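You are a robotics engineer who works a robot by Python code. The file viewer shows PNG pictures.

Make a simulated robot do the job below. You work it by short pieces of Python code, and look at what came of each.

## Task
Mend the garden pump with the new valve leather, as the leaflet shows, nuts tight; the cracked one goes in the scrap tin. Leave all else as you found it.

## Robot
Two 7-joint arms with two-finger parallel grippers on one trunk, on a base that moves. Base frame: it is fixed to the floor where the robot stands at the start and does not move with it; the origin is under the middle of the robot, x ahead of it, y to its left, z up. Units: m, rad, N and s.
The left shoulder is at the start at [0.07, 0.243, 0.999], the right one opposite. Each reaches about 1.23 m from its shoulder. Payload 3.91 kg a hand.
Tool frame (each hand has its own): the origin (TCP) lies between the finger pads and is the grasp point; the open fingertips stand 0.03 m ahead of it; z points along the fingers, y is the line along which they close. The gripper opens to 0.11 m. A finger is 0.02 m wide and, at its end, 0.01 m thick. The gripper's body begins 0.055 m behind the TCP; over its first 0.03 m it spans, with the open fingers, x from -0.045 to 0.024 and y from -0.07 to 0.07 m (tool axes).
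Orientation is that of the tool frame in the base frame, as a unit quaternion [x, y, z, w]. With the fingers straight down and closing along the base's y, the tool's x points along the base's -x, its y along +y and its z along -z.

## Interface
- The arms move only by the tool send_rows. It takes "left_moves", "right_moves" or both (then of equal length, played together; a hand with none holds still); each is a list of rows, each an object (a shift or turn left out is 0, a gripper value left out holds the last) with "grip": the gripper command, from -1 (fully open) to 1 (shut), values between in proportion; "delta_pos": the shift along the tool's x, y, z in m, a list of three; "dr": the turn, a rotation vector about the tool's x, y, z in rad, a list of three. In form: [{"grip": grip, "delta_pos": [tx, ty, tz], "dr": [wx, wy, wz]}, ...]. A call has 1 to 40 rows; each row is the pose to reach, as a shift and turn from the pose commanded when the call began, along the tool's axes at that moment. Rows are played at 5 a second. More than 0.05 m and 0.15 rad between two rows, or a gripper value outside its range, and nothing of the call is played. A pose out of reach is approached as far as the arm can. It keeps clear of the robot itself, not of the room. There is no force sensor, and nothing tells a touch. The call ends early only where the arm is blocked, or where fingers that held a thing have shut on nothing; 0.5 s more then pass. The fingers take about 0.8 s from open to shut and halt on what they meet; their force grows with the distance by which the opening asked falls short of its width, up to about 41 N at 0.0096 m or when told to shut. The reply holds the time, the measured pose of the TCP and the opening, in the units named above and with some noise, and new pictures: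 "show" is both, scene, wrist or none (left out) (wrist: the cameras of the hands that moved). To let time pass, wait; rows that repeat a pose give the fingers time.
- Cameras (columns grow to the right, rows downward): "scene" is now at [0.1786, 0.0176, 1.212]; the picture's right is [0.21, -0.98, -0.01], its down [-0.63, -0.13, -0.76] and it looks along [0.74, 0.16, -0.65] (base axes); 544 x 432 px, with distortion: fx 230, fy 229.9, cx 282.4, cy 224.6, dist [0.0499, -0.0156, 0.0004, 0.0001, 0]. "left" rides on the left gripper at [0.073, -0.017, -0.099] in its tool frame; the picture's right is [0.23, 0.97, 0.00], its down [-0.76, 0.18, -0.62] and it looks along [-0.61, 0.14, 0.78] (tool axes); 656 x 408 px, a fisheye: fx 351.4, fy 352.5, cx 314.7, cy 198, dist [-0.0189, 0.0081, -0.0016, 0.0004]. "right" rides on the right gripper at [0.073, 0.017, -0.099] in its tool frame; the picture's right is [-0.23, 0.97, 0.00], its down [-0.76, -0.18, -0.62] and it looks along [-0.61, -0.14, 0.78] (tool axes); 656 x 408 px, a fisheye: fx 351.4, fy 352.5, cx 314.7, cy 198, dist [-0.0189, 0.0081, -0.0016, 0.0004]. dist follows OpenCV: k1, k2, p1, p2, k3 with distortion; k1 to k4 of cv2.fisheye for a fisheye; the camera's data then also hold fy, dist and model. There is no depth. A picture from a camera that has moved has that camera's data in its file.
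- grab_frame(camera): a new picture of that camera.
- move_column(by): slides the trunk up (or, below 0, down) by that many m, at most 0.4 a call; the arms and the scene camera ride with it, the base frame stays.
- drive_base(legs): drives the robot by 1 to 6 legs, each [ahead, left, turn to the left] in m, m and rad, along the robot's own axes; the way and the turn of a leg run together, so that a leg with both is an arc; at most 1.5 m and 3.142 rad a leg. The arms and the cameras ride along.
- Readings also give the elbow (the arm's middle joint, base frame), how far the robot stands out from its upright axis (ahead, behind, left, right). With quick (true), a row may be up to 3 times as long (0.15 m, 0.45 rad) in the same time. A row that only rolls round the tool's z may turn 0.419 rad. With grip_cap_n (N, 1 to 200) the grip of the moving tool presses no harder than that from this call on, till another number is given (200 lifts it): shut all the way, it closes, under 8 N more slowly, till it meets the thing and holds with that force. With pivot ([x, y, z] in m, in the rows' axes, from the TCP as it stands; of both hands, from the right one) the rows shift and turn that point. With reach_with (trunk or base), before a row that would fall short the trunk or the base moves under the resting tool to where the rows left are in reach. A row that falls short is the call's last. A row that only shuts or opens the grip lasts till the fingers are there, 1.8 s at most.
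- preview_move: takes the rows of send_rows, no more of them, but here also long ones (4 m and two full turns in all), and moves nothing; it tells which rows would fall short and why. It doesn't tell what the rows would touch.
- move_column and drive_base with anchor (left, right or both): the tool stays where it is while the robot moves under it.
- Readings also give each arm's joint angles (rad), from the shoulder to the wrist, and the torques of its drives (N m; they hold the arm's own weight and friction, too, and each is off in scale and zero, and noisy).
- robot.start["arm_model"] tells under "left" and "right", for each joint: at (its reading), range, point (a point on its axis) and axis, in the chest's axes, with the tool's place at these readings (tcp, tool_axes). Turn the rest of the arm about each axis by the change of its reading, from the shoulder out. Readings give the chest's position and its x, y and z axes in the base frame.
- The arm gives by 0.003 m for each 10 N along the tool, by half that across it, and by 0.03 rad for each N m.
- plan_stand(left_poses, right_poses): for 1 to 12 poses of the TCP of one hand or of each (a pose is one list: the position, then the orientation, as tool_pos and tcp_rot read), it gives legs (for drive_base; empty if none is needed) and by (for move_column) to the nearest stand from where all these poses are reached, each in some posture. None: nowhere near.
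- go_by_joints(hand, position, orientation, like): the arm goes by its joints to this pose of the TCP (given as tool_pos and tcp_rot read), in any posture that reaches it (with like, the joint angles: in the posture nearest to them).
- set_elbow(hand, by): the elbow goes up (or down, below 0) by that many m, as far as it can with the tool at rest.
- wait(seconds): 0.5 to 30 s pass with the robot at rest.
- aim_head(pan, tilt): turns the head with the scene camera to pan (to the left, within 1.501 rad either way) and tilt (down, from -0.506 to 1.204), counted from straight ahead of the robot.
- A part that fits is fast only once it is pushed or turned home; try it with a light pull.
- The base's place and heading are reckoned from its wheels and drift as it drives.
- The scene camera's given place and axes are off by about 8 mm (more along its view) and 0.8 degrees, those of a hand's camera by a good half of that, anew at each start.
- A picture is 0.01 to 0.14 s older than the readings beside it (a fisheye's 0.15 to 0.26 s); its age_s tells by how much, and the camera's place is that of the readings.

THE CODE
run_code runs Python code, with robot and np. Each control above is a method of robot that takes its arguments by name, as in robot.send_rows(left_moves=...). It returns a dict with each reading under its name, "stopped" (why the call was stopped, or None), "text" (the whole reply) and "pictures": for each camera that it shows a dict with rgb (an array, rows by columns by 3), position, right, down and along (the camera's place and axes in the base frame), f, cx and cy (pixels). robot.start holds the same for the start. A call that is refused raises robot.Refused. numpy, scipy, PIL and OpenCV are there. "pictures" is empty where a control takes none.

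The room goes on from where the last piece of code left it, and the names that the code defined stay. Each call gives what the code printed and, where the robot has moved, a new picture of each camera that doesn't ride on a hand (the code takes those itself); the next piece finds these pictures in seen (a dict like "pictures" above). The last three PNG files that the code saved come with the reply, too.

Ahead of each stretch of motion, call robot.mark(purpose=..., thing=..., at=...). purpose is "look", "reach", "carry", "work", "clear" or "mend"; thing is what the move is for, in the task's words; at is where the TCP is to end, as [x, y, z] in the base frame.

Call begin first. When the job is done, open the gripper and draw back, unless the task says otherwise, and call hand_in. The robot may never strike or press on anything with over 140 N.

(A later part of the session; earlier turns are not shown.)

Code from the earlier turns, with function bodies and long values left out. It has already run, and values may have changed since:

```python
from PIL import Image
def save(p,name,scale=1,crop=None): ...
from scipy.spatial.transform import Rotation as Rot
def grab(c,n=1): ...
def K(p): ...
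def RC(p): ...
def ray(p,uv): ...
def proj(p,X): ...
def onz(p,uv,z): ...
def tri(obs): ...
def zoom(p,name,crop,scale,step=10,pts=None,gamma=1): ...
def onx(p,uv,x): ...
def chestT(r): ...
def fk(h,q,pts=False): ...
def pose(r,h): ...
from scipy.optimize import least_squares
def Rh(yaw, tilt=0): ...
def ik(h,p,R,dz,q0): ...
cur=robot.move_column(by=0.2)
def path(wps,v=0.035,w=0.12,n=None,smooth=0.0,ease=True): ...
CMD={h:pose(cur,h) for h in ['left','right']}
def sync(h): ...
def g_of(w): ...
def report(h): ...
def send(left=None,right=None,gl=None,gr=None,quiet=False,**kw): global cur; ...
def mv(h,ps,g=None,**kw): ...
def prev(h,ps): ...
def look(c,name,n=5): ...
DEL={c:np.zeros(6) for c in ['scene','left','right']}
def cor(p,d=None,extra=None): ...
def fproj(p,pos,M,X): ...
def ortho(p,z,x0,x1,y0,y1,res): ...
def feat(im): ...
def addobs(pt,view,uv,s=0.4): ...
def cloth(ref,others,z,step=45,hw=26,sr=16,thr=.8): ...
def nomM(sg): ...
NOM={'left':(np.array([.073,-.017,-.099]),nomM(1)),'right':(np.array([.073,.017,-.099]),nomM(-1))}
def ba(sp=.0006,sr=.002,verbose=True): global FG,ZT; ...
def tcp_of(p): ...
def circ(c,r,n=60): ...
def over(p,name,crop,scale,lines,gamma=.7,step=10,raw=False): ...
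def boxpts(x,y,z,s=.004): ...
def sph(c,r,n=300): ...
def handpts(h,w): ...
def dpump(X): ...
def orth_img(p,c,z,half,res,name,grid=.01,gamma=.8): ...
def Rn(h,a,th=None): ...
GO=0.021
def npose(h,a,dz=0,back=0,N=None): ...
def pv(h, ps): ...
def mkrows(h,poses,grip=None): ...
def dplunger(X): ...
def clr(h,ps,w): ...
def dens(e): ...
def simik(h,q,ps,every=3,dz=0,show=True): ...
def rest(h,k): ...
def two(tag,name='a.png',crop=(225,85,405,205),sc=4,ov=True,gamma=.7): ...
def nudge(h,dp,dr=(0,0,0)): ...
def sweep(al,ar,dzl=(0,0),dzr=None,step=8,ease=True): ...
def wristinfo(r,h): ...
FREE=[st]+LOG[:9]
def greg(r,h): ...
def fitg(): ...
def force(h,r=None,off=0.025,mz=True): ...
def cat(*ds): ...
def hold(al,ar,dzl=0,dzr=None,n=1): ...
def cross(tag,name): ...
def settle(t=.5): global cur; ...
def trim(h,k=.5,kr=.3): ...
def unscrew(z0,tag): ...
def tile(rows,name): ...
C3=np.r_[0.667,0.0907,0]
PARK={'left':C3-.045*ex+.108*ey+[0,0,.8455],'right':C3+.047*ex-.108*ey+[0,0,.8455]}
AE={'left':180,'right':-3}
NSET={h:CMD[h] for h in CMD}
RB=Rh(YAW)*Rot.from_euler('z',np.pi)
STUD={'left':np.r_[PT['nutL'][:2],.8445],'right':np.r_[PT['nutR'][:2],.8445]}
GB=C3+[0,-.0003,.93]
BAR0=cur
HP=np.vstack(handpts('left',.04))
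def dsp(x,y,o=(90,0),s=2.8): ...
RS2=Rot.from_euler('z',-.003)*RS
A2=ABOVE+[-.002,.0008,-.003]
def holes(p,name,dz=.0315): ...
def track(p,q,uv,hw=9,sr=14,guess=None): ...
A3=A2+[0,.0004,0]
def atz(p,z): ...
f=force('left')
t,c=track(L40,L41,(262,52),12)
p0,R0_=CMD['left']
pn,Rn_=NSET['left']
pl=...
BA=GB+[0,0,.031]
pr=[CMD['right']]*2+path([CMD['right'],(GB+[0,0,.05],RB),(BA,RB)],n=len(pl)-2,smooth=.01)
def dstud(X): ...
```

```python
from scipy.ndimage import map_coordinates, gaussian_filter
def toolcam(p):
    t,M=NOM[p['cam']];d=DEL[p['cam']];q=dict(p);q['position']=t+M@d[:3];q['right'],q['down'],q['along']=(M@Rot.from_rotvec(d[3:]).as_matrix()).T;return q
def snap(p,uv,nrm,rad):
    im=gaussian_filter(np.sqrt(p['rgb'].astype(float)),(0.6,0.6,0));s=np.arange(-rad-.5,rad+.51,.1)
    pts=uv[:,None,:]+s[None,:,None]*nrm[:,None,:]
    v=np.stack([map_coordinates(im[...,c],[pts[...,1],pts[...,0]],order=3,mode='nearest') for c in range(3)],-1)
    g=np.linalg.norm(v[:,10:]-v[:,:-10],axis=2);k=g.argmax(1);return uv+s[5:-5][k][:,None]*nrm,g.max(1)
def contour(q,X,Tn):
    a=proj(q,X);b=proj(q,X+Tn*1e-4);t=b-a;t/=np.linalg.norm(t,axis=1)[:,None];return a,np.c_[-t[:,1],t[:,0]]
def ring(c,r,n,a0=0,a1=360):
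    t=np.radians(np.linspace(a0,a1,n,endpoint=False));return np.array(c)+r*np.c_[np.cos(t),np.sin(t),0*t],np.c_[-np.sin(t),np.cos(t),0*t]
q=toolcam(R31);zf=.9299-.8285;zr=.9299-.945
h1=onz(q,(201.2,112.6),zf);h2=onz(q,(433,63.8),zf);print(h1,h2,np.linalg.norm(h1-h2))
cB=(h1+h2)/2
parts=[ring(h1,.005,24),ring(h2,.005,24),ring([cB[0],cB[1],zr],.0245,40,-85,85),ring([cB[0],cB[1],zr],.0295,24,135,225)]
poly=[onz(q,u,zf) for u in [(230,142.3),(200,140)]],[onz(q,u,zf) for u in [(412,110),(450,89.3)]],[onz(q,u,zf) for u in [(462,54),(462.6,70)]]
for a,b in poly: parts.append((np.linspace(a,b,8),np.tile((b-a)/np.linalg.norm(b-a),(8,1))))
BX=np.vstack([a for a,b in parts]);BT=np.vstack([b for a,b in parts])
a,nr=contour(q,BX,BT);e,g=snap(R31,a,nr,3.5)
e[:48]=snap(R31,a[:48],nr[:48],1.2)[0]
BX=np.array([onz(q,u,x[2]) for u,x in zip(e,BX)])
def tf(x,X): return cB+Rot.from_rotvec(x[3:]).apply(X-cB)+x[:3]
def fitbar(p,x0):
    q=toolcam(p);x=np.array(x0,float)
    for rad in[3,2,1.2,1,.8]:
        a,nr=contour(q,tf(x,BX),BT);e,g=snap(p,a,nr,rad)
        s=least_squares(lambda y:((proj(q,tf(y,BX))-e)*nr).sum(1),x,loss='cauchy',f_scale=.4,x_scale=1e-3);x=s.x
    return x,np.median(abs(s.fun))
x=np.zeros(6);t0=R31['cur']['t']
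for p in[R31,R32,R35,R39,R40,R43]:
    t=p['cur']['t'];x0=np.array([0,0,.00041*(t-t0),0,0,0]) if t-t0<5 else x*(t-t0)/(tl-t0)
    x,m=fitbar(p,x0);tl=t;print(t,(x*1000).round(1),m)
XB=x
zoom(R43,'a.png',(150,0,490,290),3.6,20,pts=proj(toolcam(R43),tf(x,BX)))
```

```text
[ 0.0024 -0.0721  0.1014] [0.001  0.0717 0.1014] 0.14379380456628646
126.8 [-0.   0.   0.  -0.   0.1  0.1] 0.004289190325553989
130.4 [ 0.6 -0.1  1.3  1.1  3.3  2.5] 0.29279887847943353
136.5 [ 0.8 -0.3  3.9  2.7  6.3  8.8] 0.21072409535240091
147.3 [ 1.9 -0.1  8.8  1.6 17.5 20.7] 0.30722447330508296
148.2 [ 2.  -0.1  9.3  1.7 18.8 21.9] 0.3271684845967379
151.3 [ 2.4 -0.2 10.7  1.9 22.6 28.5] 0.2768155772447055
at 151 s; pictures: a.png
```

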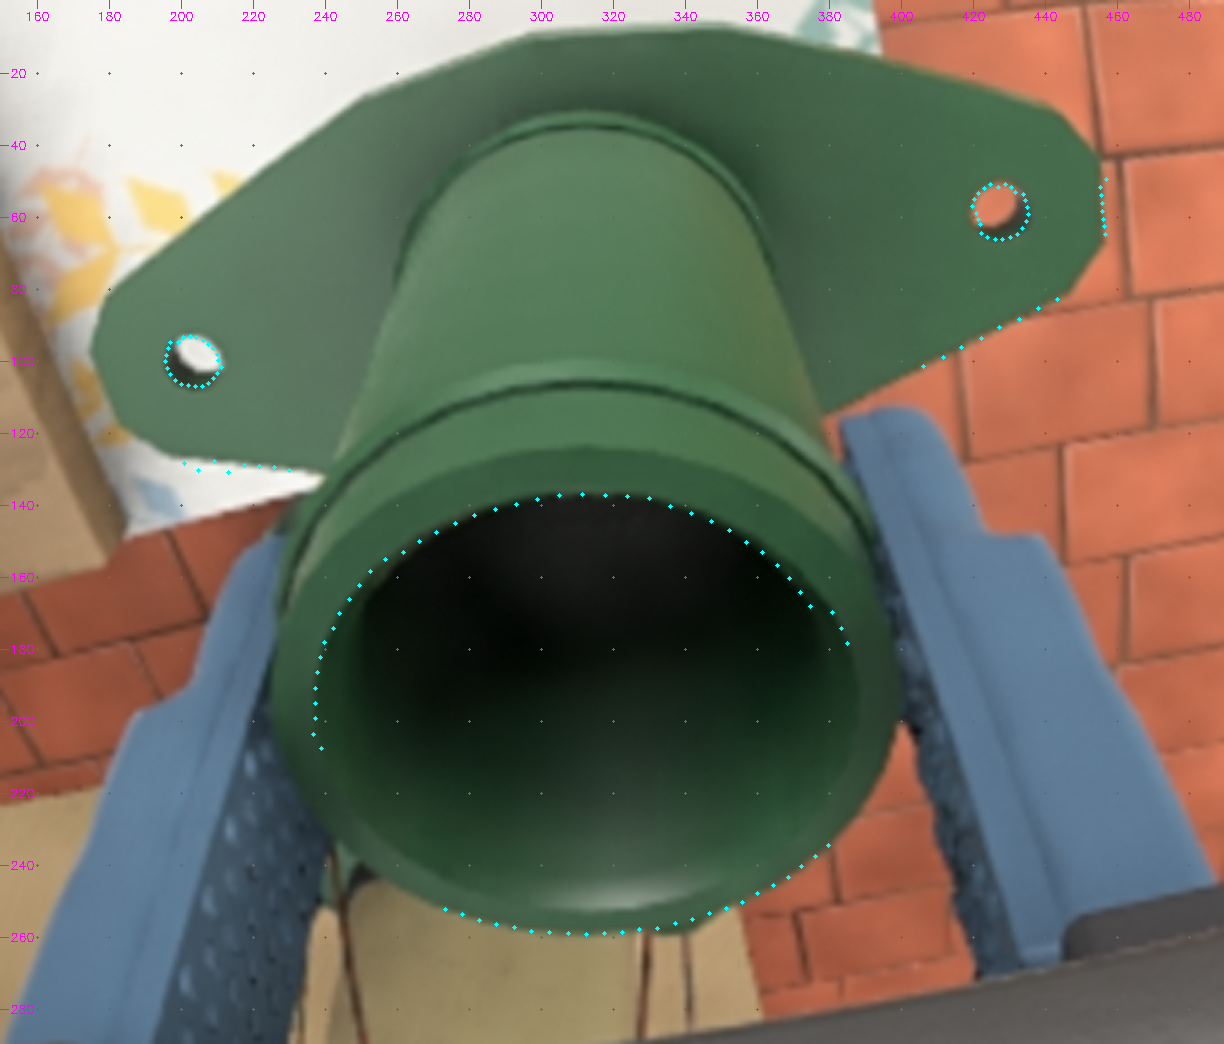

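```python
SC=(STUD['left']+STUD['right'])/2
def barpose(x,h):
    d=h2-h1;Rtb=Rot.from_rotvec(x[3:])*Rot.from_euler('z',np.arctan2(-d[0],d[1]))
    R=RB*Rtb.inv();return (atz(SC,.8285+h)-R.apply(cB+x[:3]),R)
RATE=np.array([.00012,0,.00044,0,.0011,.0019])
print(barpose(np.zeros(6),0)[0],pose(BAR0,'right')[0])
xp=XB+RATE*4.5
pr=[CMD['right']]*2+path([CMD['right'],barpose(xp,.05),barpose(xp,.034)],n=len(pl)-3,smooth=.01)+[barpose(xp,.029)]
print(np.array([b[0] for b in pr]))
robot.mark(purpose='carry',thing='pump barrel, back onto the studs',at=list(barpose(xp,0)[0]))
send(left=pl,right=pr,gl=g_of(.036),gr=1,quiet=True);settle();report('left');report('right')
look('right','R44',6);look('left','L44')
XB,m=fitbar(R44,XB+RATE*(cur['t']-tl));tl=cur['t'];print((XB*1000).round(1),m)
def barcheck(p,x):
    q=cor(p);tc=toolcam(p);W=lambda X: q['position']+RC(q)@RC(tc).T@(X-tc['position'])
    H=[W(tf(x,h)) for h in(h1,h2)]
    for h,s in zip(H,['left','right']): print(s,'hole',h,'stud-hole mm',((STUD[s]-h)*1000).round(1))
    return H
H=barcheck(R44,XB)
ls=[circ(s,.003) for s in STUD.values()]+[circ(atz(s,H[0][2]),.005) for s in STUD.values()]
over(R44,'a.png',(90,0,560,250),2.8,ls,step=20,gamma=1)
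zoom(R29,'b.png',(90,0,560,250),2.8,20)
save(L44,'l.png',2);Image.open('l.png').rotate(180).save('l.png')
```

```text
[0.6654 0.0902 0.9299] [0.6675 0.0892 0.9299]
[[ 0.69   -0.2     0.985 ]
 [ 0.69   -0.2     0.985 ]
 [ 0.6886 -0.1832  0.9854]
 [ 0.6858 -0.1497  0.9863]
 [ 0.6829 -0.1161  0.9872]
 [ 0.6801 -0.0825  0.9881]
 [ 0.6773 -0.049   0.989 ]
 [ 0.6745 -0.0154  0.9899]
 [ 0.6716  0.0182  0.9908]
 [ 0.6688  0.0517  0.9917]
 [ 0.666   0.0852  0.9915]
 [ 0.6656  0.0902  0.9767]
 [ 0.6656  0.0902  0.9717]]
left t 155.6 pos [0.5878 0.1903 0.838 ] err mm [ 0.4 -0.5 -0.4] rot err [-0.003  0.001  0.   ] w 0.0355 stopped None
   q [0.956, 0.967, -1.555, 2.464, 0.031, -1.588, 1.632] tau [33.39, 9.62, 17.03, 11.05, -0.79, -0.06, -0.21]
right t 155.6 pos [0.6669 0.0911 0.9738] err mm [1.3 0.9 2.1] rot err [-0.004  0.    -0.001] w 0.0576 stopped None
   q [1.751, 0.356, -1.801, 1.925, 1.667, -1.363, -1.765] tau [48.13, 1.63, 16.49, -0.57, 0.14, 0.17, 0.15]
[ 4.4 -0.  12.6  0.9 41.9 36.7] 0.20984919883657702
left hole [0.6599 0.1617 0.8579] stud-hole mm [ -1.1   0.3 -13.4]
right hole [0.6767 0.0189 0.8583] stud-hole mm [ -1.4   0.2 -13.8]
at 156 s; pictures: scene, a.png, b.png, l.png
```

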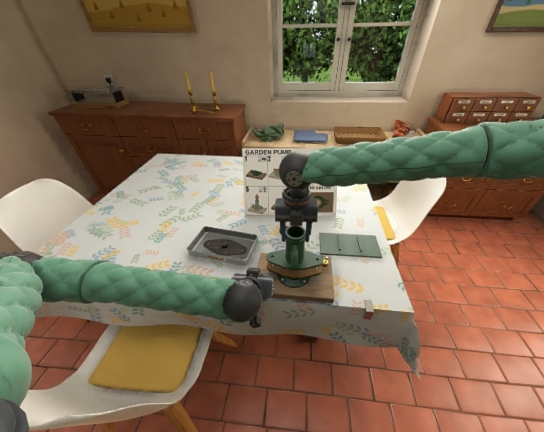

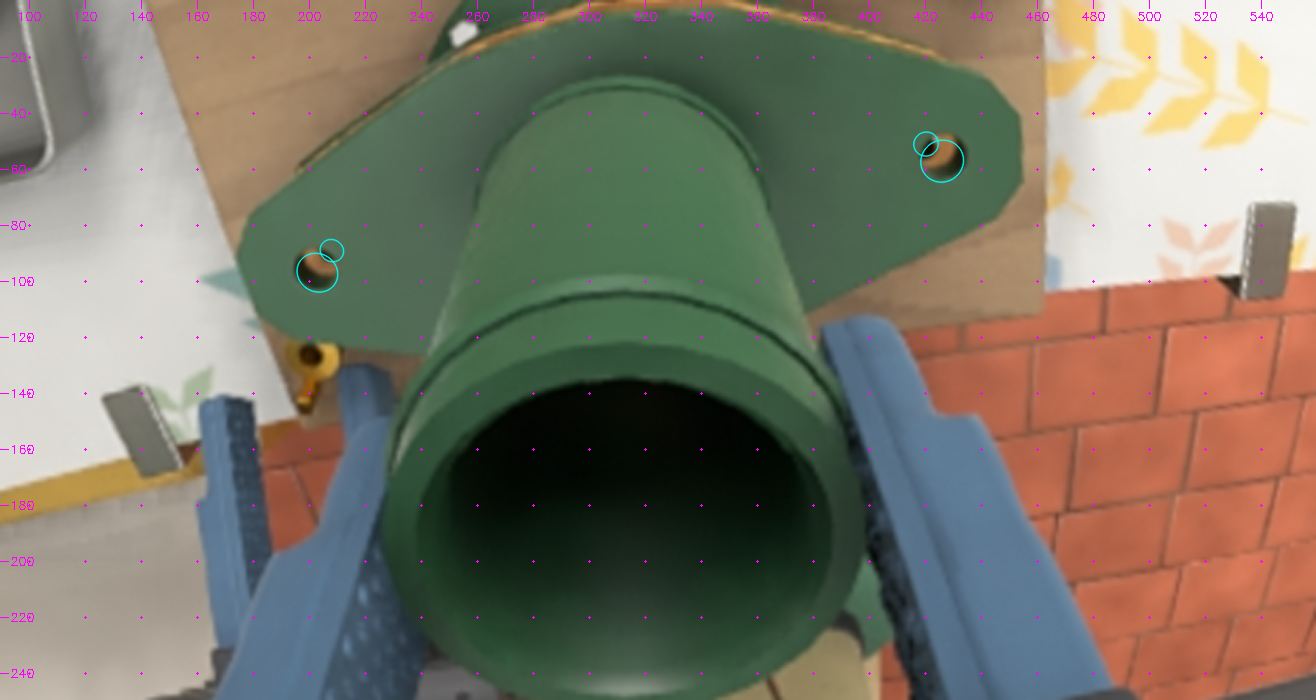

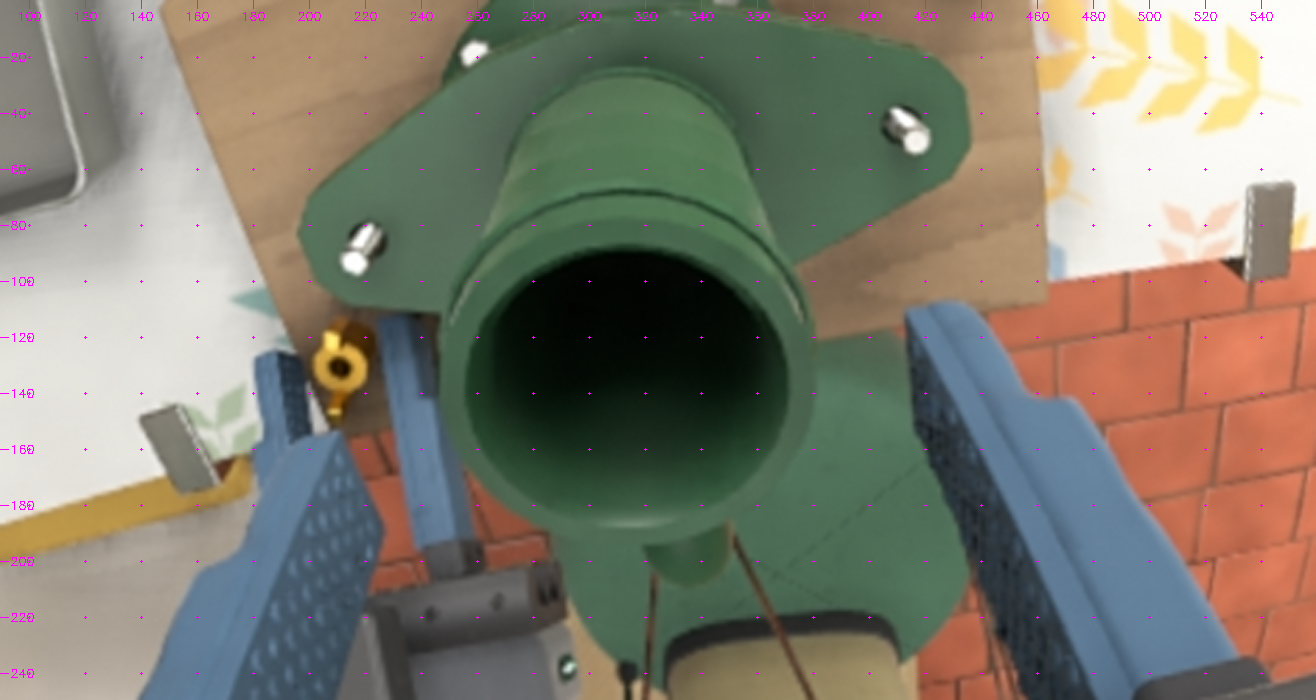

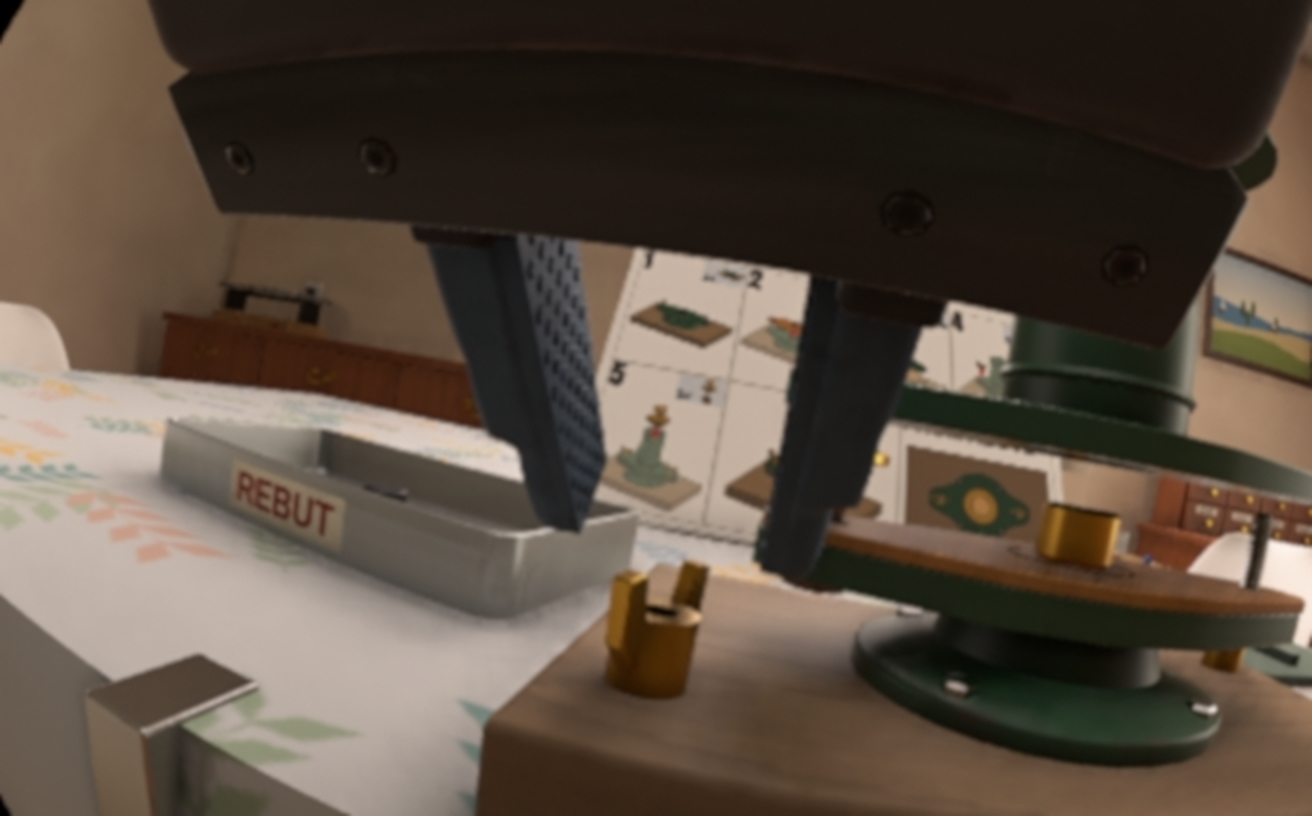

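```python
def refine(p,X,uv,sp=.001,sr=.003,s=.4):
    X=np.array(X);uv=np.array(uv)
    r=least_squares(lambda e:np.r_[((proj(cor(p,extra=e),X)-uv)/s).ravel(),e[:3]/sp,e[3:]/sr],np.zeros(6),loss='soft_l1',x_scale=1e-3)
    return r.x,(r.fun[:-6]*s).round(1)
e29,res=refine(R29,[STUD['left'],STUD['right']],[(216,93.3),(416.3,49.6)]);print(e29,res)
q29=cor(R29,extra=e29)
LM=[((258.7,18.4),.791),((210.8,130.5),.798),((463,106.5),.781),((535,66),.757),((551,65),.757),((140,147),.757),((490,20),.755),((520,28),.755),((468,60),.755)]
LX=np.array([onz(q29,u,z) for u,z in LM])
def barcheck2(p,x):
    T=[track(R29,p,u,8,5,g) for (u,z),g in zip(LM,proj(cor(p),LX))];ok=[i for i,t in enumerate(T) if t[1]>.75];print([round(float(t[1]),2) for t in T])
    e,res=refine(p,LX[ok],[T[i][0] for i in ok]);print((e*1000).round(1),res)
    q=cor(p,extra=e);tc=toolcam(p);W=lambda X: q['position']+RC(q)@RC(tc).T@(X-tc['position'])
    D=[STUD[s]-W(tf(x,h)) for h,s in zip((h1,h2),['left','right'])];print((np.array(D)*1000).round(1));return D
D=barcheck2(R44,XB)
```

```text
[ 0.0001  0.0001 -0.0006  0.0009 -0.0004  0.0042] [ 0.2  0.2 -0.1 -0.3]
[0.94, 0.61, 0.98, 0.99, 0.99, 0.99, 0.98, 0.98, 0.97]
[ 0.4  0.3  0.6 -2.3 -0.5  2.5] [-0.1 -0.1 -0.4  0.4  0.5 -0.5  0.5 -0.   0.1  0.1  0.   0.  -0.1  0.1
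 -0.2 -0. ]
[[ -1.4   0.7 -13.7]
 [ -2.    0.6 -14.5]]
at 156 s; pictures: none, as the robot has not moved
```

```python
P0=CMD['right'][0]+CMD['right'][1].apply(cB+XB[:3]);bias=SC-np.mean(D,0)-P0;print(bias)
def bp(h,dt):
    p,R=barpose(XB+RATE*dt,h);return (p-bias,Rot.from_euler('z',-.003)*R)
mv('right',[bp(.027,.4),bp(.025,.6),bp(.022,.8),bp(.018,1),bp(.014,1.2)],1);f=force('right');print(f)
look('right','R45',4);look('left','L45',3)
x,m=fitbar(R45,XB+RATE*(cur['t']-tl));print((x*1000).round(1),m);D2=barcheck2(R45,x)
zoom(R45,'a.png',(90,0,560,250),2.8,20)
zoom(L45,'l.png',(0,60,300,260),4,0,gamma=.7);Image.open('l.png').rotate(180).save('l.png')
```

```text
[ 0.0003 -0.0007  0.001 ]
right t 157.5 pos [0.6645 0.0909 0.9566] err mm [-1.   0.   0.5] rot err [0.003 0.001 0.   ] w 0.0575 stopped None
   q [1.735, 0.353, -1.815, 1.918, 1.667, -1.347, -1.772] tau [48.63, 0.67, 17.0, -0.95, 0.15, -0.09, 0.27]
[-0.36 -0.09  9.31 -0.02]
[ 5.8 -0.2 13.3  2.6 54.5 47.7] 0.2819245217675289
[0.95, 0.87, 0.9, 0.98, 0.99, 0.99, 0.99, 0.96, 0.97]
[ 0.5 -0.6 -0.3 -2.8 -0.8  3.2] [ 0.2 -0.4  0.2  0.2 -0.6  1.3  0.7 -0.6  0.7  0.1  0.  -0.  -0.2 -0.1
 -0.1 -0.1 -0.4  0.1]
[[-0.8 -0.4  2.7]
 [ 0.1 -0.3  3.1]]
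at 158 s; pictures: scene, a.png, l.png
```

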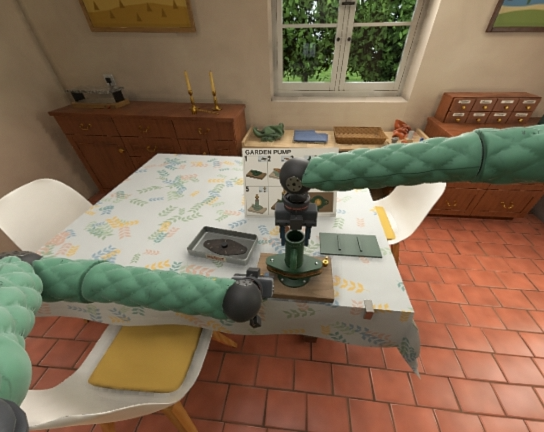

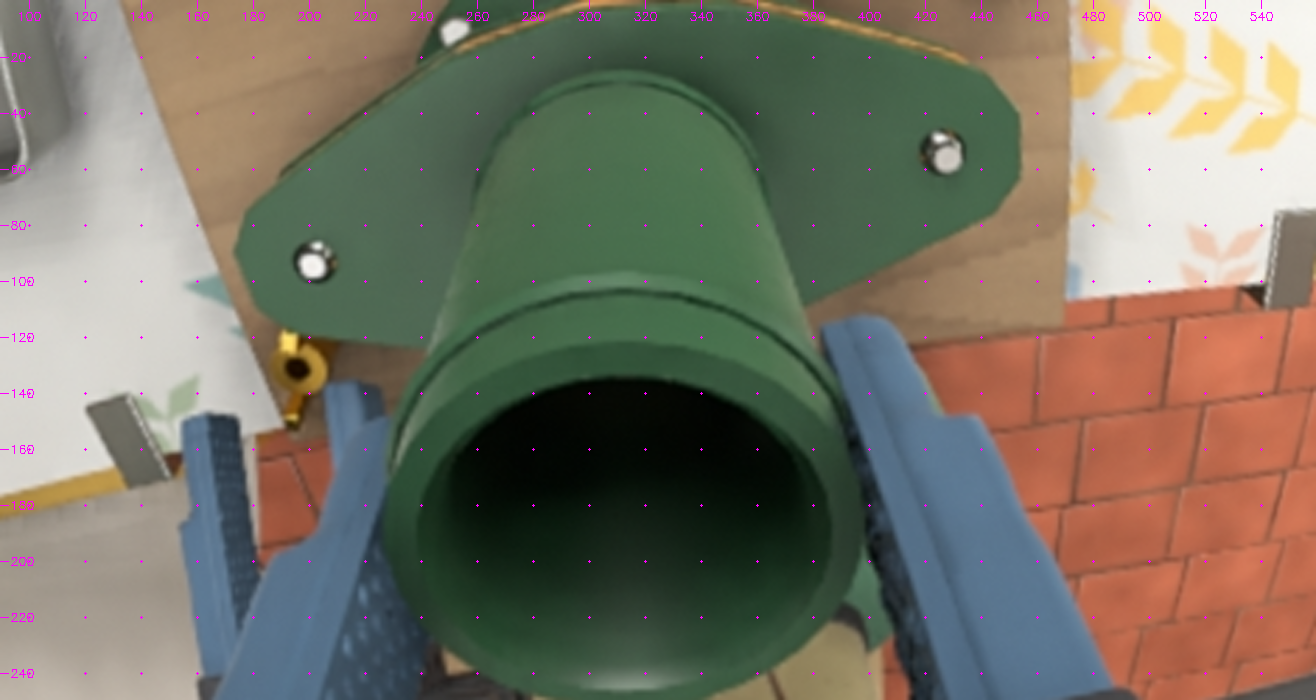

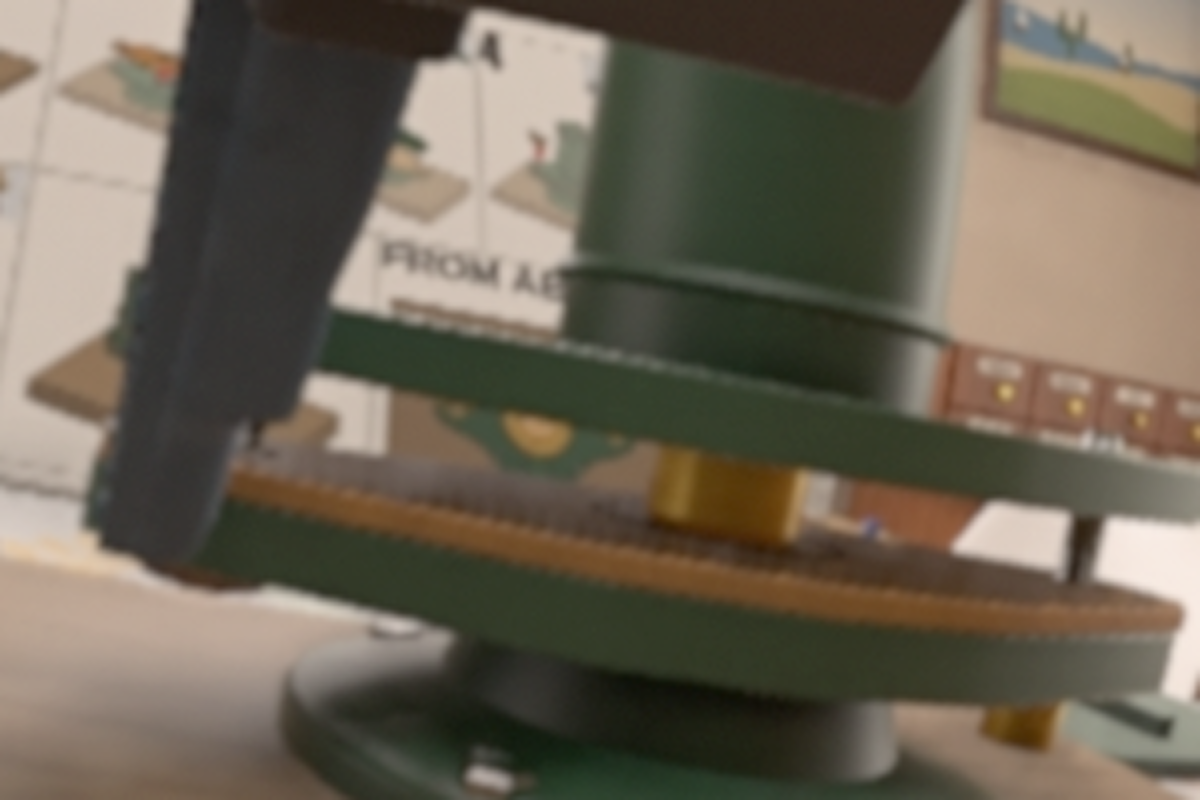

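```python
XB=x;tl=cur['t']
mv('right',[bp(.009,.3),bp(.004,.4),bp(0,.5),bp(-.004,.5)],1);f=force('right');print(f)
look('left','L46',3)
zoom(L46,'l.png',(0,60,300,260),4,0,gamma=.7);Image.open('l.png').rotate(180).save('l.png')
```

```text
right t 158.5 pos [0.667  0.0924 0.9443] err mm [1.4 1.5 5.6] rot err [0.002 0.005 0.001] w 0.0575 stopped None
   q [1.714, 0.347, -1.819, 1.901, 1.667, -1.349, -1.791] tau [40.4, -2.12, 12.39, 0.59, 0.26, 0.15, 0.13]
[-1.53  1.35 -2.24  0.13]
at 159 s; pictures: scene, l.png
```

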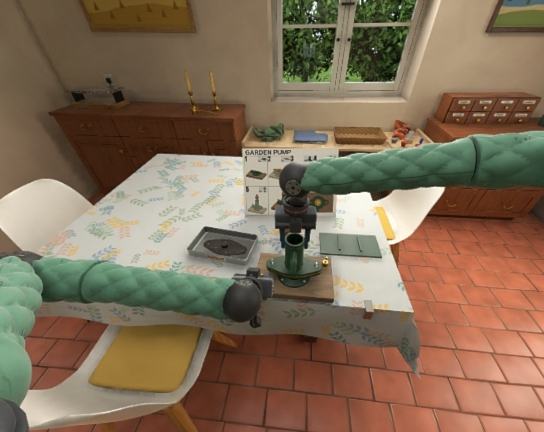

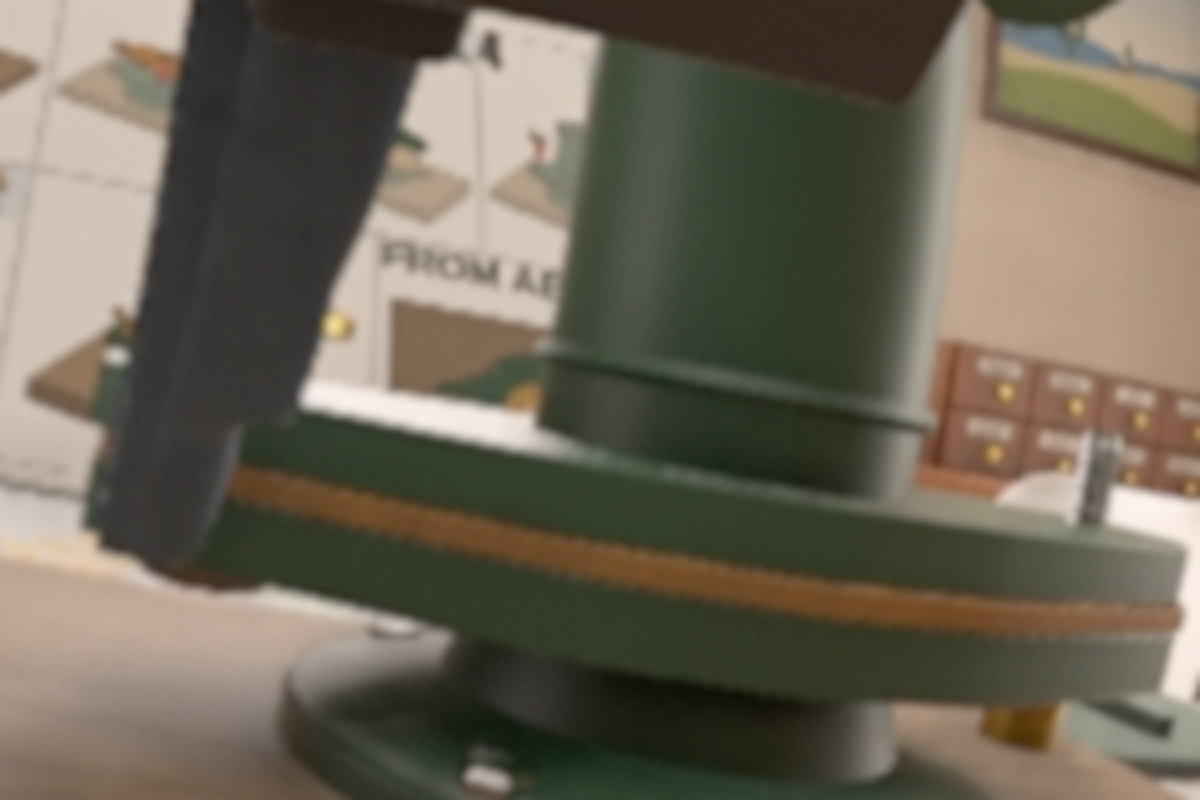

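```python
robot.mark(purpose='clear',thing='pump barrel',at=list(C3+[0,0,1.015]))
p0,R0_=CMD['right']
mv('right',[(p0+[0,0,.002],R0_)],g_of(.08));look('right','R47',3);FREE.append(cur)
trim('right',.6,.3);trim('left',.5,.3)
pn,Rn_=NSET['right'];GN={'right':(pn+[-.0015,.0005,.001],Rn_),'left':(NSET['left'][0]+[0,.0005,.0013],NSET['left'][1])}
pr=path([CMD['right'],(C3+[0,0,1.015],RB),(np.array([.725,.025,1.005]),Rn('right',0,np.radians(15))),(pn+[.015,0,.05],Rn_),(GN['right'][0]+[.001,0,.005],Rn_)],smooth=.03)+[GN['right']]
clr('right',pr,.08)
pl=[CMD['left']]*(len(pr)-4)+path([CMD['left'],GN['left']],n=4)
robot.mark(purpose='reach',thing='both wing nuts',at=list(GN['right'][0]))
send(left=pl,right=pr,gl=g_of(.036),gr=np.r_[[g_of(.08)]*4,np.linspace(g_of(.08),g_of(.036),4),[g_of(.036)]*(len(pr)-8)])
print(force('left'),force('right'))
two('48','t3.png',crop=(225,65,405,205),ov=False)
def pair(tag,name,crop=(225,65,405,205)):
    zoom(globals()['L'+tag],'t1.png',crop,4,0,gamma=.7);zoom(globals()['R'+tag],'t2.png',crop,4,0,gamma=.7)
    for t in('t1.png','t2.png'): Image.open(t).rotate(180).save(t)
    tile([['t1.png','t2.png']],name)
pair('27','t4.png');tile([['t3.png'],['t4.png']],'a.png')
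```

```text
right t 159.3 pos [0.6658 0.0931 0.94  ] err mm [ 0.2  2.2 -0.7] rot err [0.002 0.001 0.001] w 0.0796 stopped None
   q [1.71, 0.347, -1.822, 1.906, 1.655, -1.344, -1.785] tau [42.11, 0.11, 11.74, 1.19, -0.09, 0.11, 0.32]
right pump [8, 19, 36, 33, 26, 16, 22, 28, 35, 41, 39, 35, 35] 
 plunger [200, 221, 218, 206, 197, 183, 158, 139, 123, 103, 93, 87, 86] 
 zmin 0.7850789391860018
left t 163.0 pos [0.5914 0.1917 0.812 ] err mm [-2.   0.4  0.3] rot err [-0.005 -0.001 -0.001] w 0.0355 stopped None
   q [0.929, 0.962, -1.573, 2.424, -0.009, -1.55, 1.646] tau [31.69, 13.14, 17.19, 10.13, -0.79, -0.05, -0.48]
right t 163.0 pos [ 0.7411 -0.0074  0.8132] err mm [0.1 0.5 1.8] rot err [ 0.001 -0.002  0.003] w 0.0365 stopped None
   q [1.447, 0.305, -1.861, 1.325, 2.183, -1.822, -2.3] tau [46.77, -0.82, 12.29, 1.02, 0.65, -0.49, 0.2]
[ 4.6   2.59 -2.36 -0.41] [ 0.85  1.51 -0.42  0.1 ]
at 163 s; pictures: scene, a.png
```

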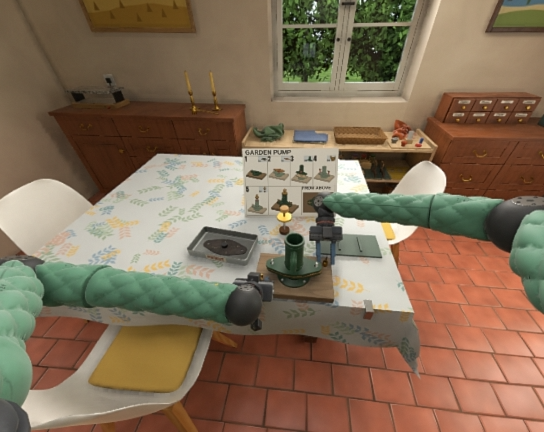

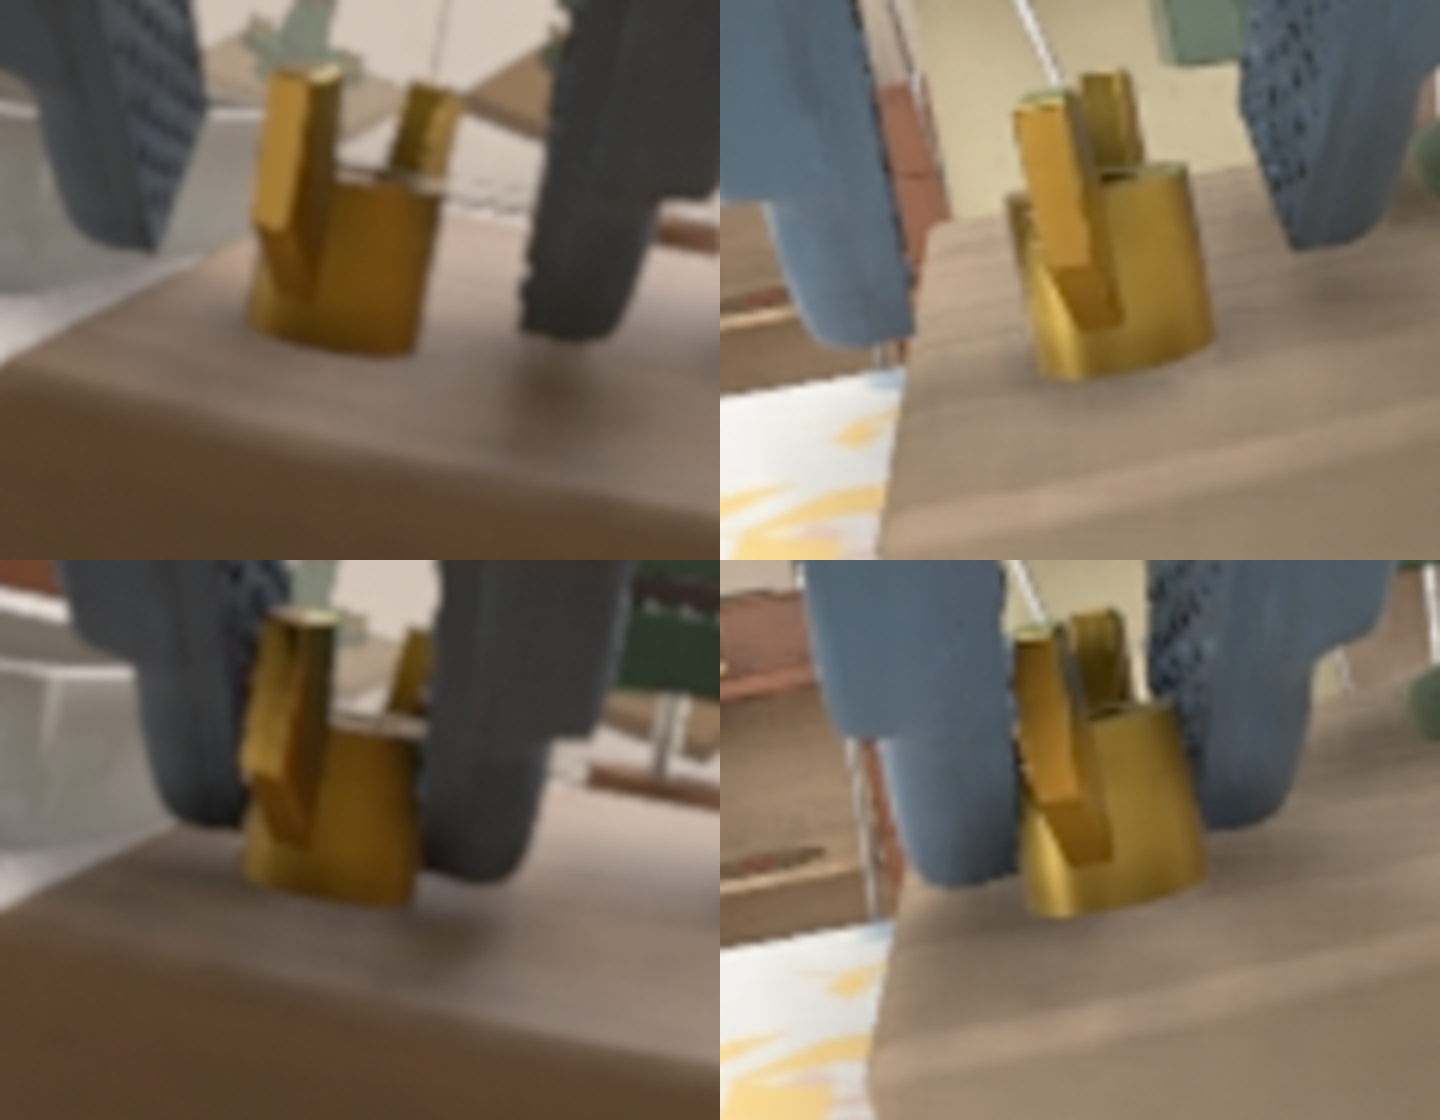

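```python
e32,_=refine(L32,[STUD['left'],STUD['right']],[(458.4,176.3),(158.4,115.2)]);q32=cor(L32,extra=e32)
e35,_=refine(R35,[STUD['right'],STUD['right']],[(72,133)]*2);q35=cor(R35,extra=e35)
nl=tri([(q29,(210.8,130.5)),(q32,(513.4,81.6)),(q35,(24.3,184))]);nr=tri([(q32,(134.9,142.4)),(q35,(101.7,55.5))]);print(nl,nr)
def gpoint(h,r=None):
    p,R=pose(cur if r is None else r,h);return p+R.apply([0,0,GO])
for h in CMD: print(h,'then',gpoint(h,L27['cur']),gpoint(h,L28['cur']),'now',gpoint(h))
```

```text
(array([0.6084, 0.1924, 0.7996]), [0.0003044553028593673, 0.00038297977093704427, 0.000646350018118042]) (array([ 0.7262, -0.0107,  0.7995]), [0.00016843196540932814, 0.00016843196540925422])
left then [0.6099 0.1932 0.7988] [0.6101 0.1935 0.7977] now [0.6079 0.1935 0.7991]
right then [ 0.7236 -0.0099  0.7978] [ 0.7236 -0.0102  0.7978] now [ 0.7248 -0.0102  0.8002]
at 163 s; pictures: none, as the robot has not moved
```

```python
tg={'left':np.array([.6093,.1932,.7985]),'right':np.array([.7253,-.0099,.7984])}
ps={h:[(CMD[h][0]+tg[h]-gpoint(h),CMD[h][1])]*2 for h in CMD}
send(**ps,gl=[g_of(.028),1],gr=[g_of(.028),1]);print(force('left'),force('right'))
for h in CMD: print(gpoint(h))
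two('49','t3.png',crop=(225,65,405,205),ov=False)
pair('27','t4.png');tile([['t3.png'],['t4.png']],'a.png')
assert all(.014<cur[h+'_width']<.018 for h in CMD)
for h in CMD: trim(h,.5,.2)
ps={h:path([CMD[h],npose(h,AE[h],.028,N=PARK[h]),npose(h,AE[h],.031),npose(h,AE[h],.023)],smooth=.02,n=8)+[npose(h,AE[h],.020)] for h in CMD}
for h in CMD: print(np.array([p+R.apply([0,0,GO]) for p,R in ps[h]]))
robot.mark(purpose='carry',thing='both wing nuts, onto the studs',at=list(npose('right',-3,.004)[0]))
send(**ps,gl=1,gr=1,quiet=True);settle();report('left');report('right')
two('50','b.png',crop=(225,45,405,205))
zoom(R50,'t1.png',(10,140,130,270),5.5,10,gamma=.7);zoom(L50,'t2.png',(0,30,120,160),5.5,10,gamma=.6);tile([['t1.png','t2.png']],'c.png')
```

```text
left t 164.4 pos [0.5934 0.1925 0.8115] err mm [-1.4  1.5  0.4] rot err [0.003 0.004 0.001] w 0.0161 stopped None
   q [0.93, 0.962, -1.573, 2.419, -0.005, -1.552, 1.641] tau [32.78, 11.84, 15.93, 9.7, -0.66, 0.34, -0.08]
right t 164.4 pos [ 0.7425 -0.0087  0.8117] err mm [ 1.  -1.1  2.1] rot err [0.002 0.001 0.   ] w 0.0159 stopped None
   q [1.445, 0.304, -1.859, 1.318, 2.183, -1.827, -2.304] tau [45.44, -1.41, 10.04, 0.56, 0.01, -0.02, 0.22]
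[ 6.27 -1.26 -4.37  0.23] [ 1.5   1.19 -4.72  0.08]
[0.6098 0.1945 0.7985]
[ 0.7262 -0.0115  0.7988]
[[0.6104 0.1936 0.8077]
 [0.6103 0.1933 0.8264]
 [0.6101 0.1931 0.8451]
 [0.6115 0.1919 0.8636]
 [0.6238 0.1844 0.8741]
 [0.6398 0.1748 0.8753]
 [0.6558 0.1652 0.8747]
 [0.6597 0.1629 0.8685]
 [0.6597 0.1629 0.8655]]
[[ 0.7257 -0.0109  0.8071]
 [ 0.7259 -0.011   0.826 ]
 [ 0.726  -0.011   0.8448]
 [ 0.7245 -0.0101  0.8635]
 [ 0.7122 -0.0025  0.8741]
 [ 0.6961  0.0073  0.8753]
 [ 0.6801  0.0171  0.8747]
 [ 0.6762  0.0195  0.8685]
 [ 0.6762  0.0195  0.8655]]
left t 167.2 pos [0.6436 0.1605 0.8785] err mm [ 0.3 -0.5  0.1] rot err [ 0.004  0.004 -0.001] w 0.0161 stopped None
   q [1.04, 0.885, -1.485, 2.398, 0.168, -1.614, 1.576] tau [36.73, 7.38, 19.72, 10.16, -0.72, 0.23, -0.52]
right t 167.2 pos [0.6926 0.0219 0.8782] err mm [ 0.1 -0.4 -0.2] rot err [ 0.002 -0.003 -0.   ] w 0.0159 stopped None
   q [1.506, 0.333, -1.82, 1.497, 2.257, -1.794, -2.15] tau [46.7, -0.08, 12.3, 0.85, 0.94, -0.56, 0.26]
at 167 s; pictures: scene, a.png, b.png, c.png
```

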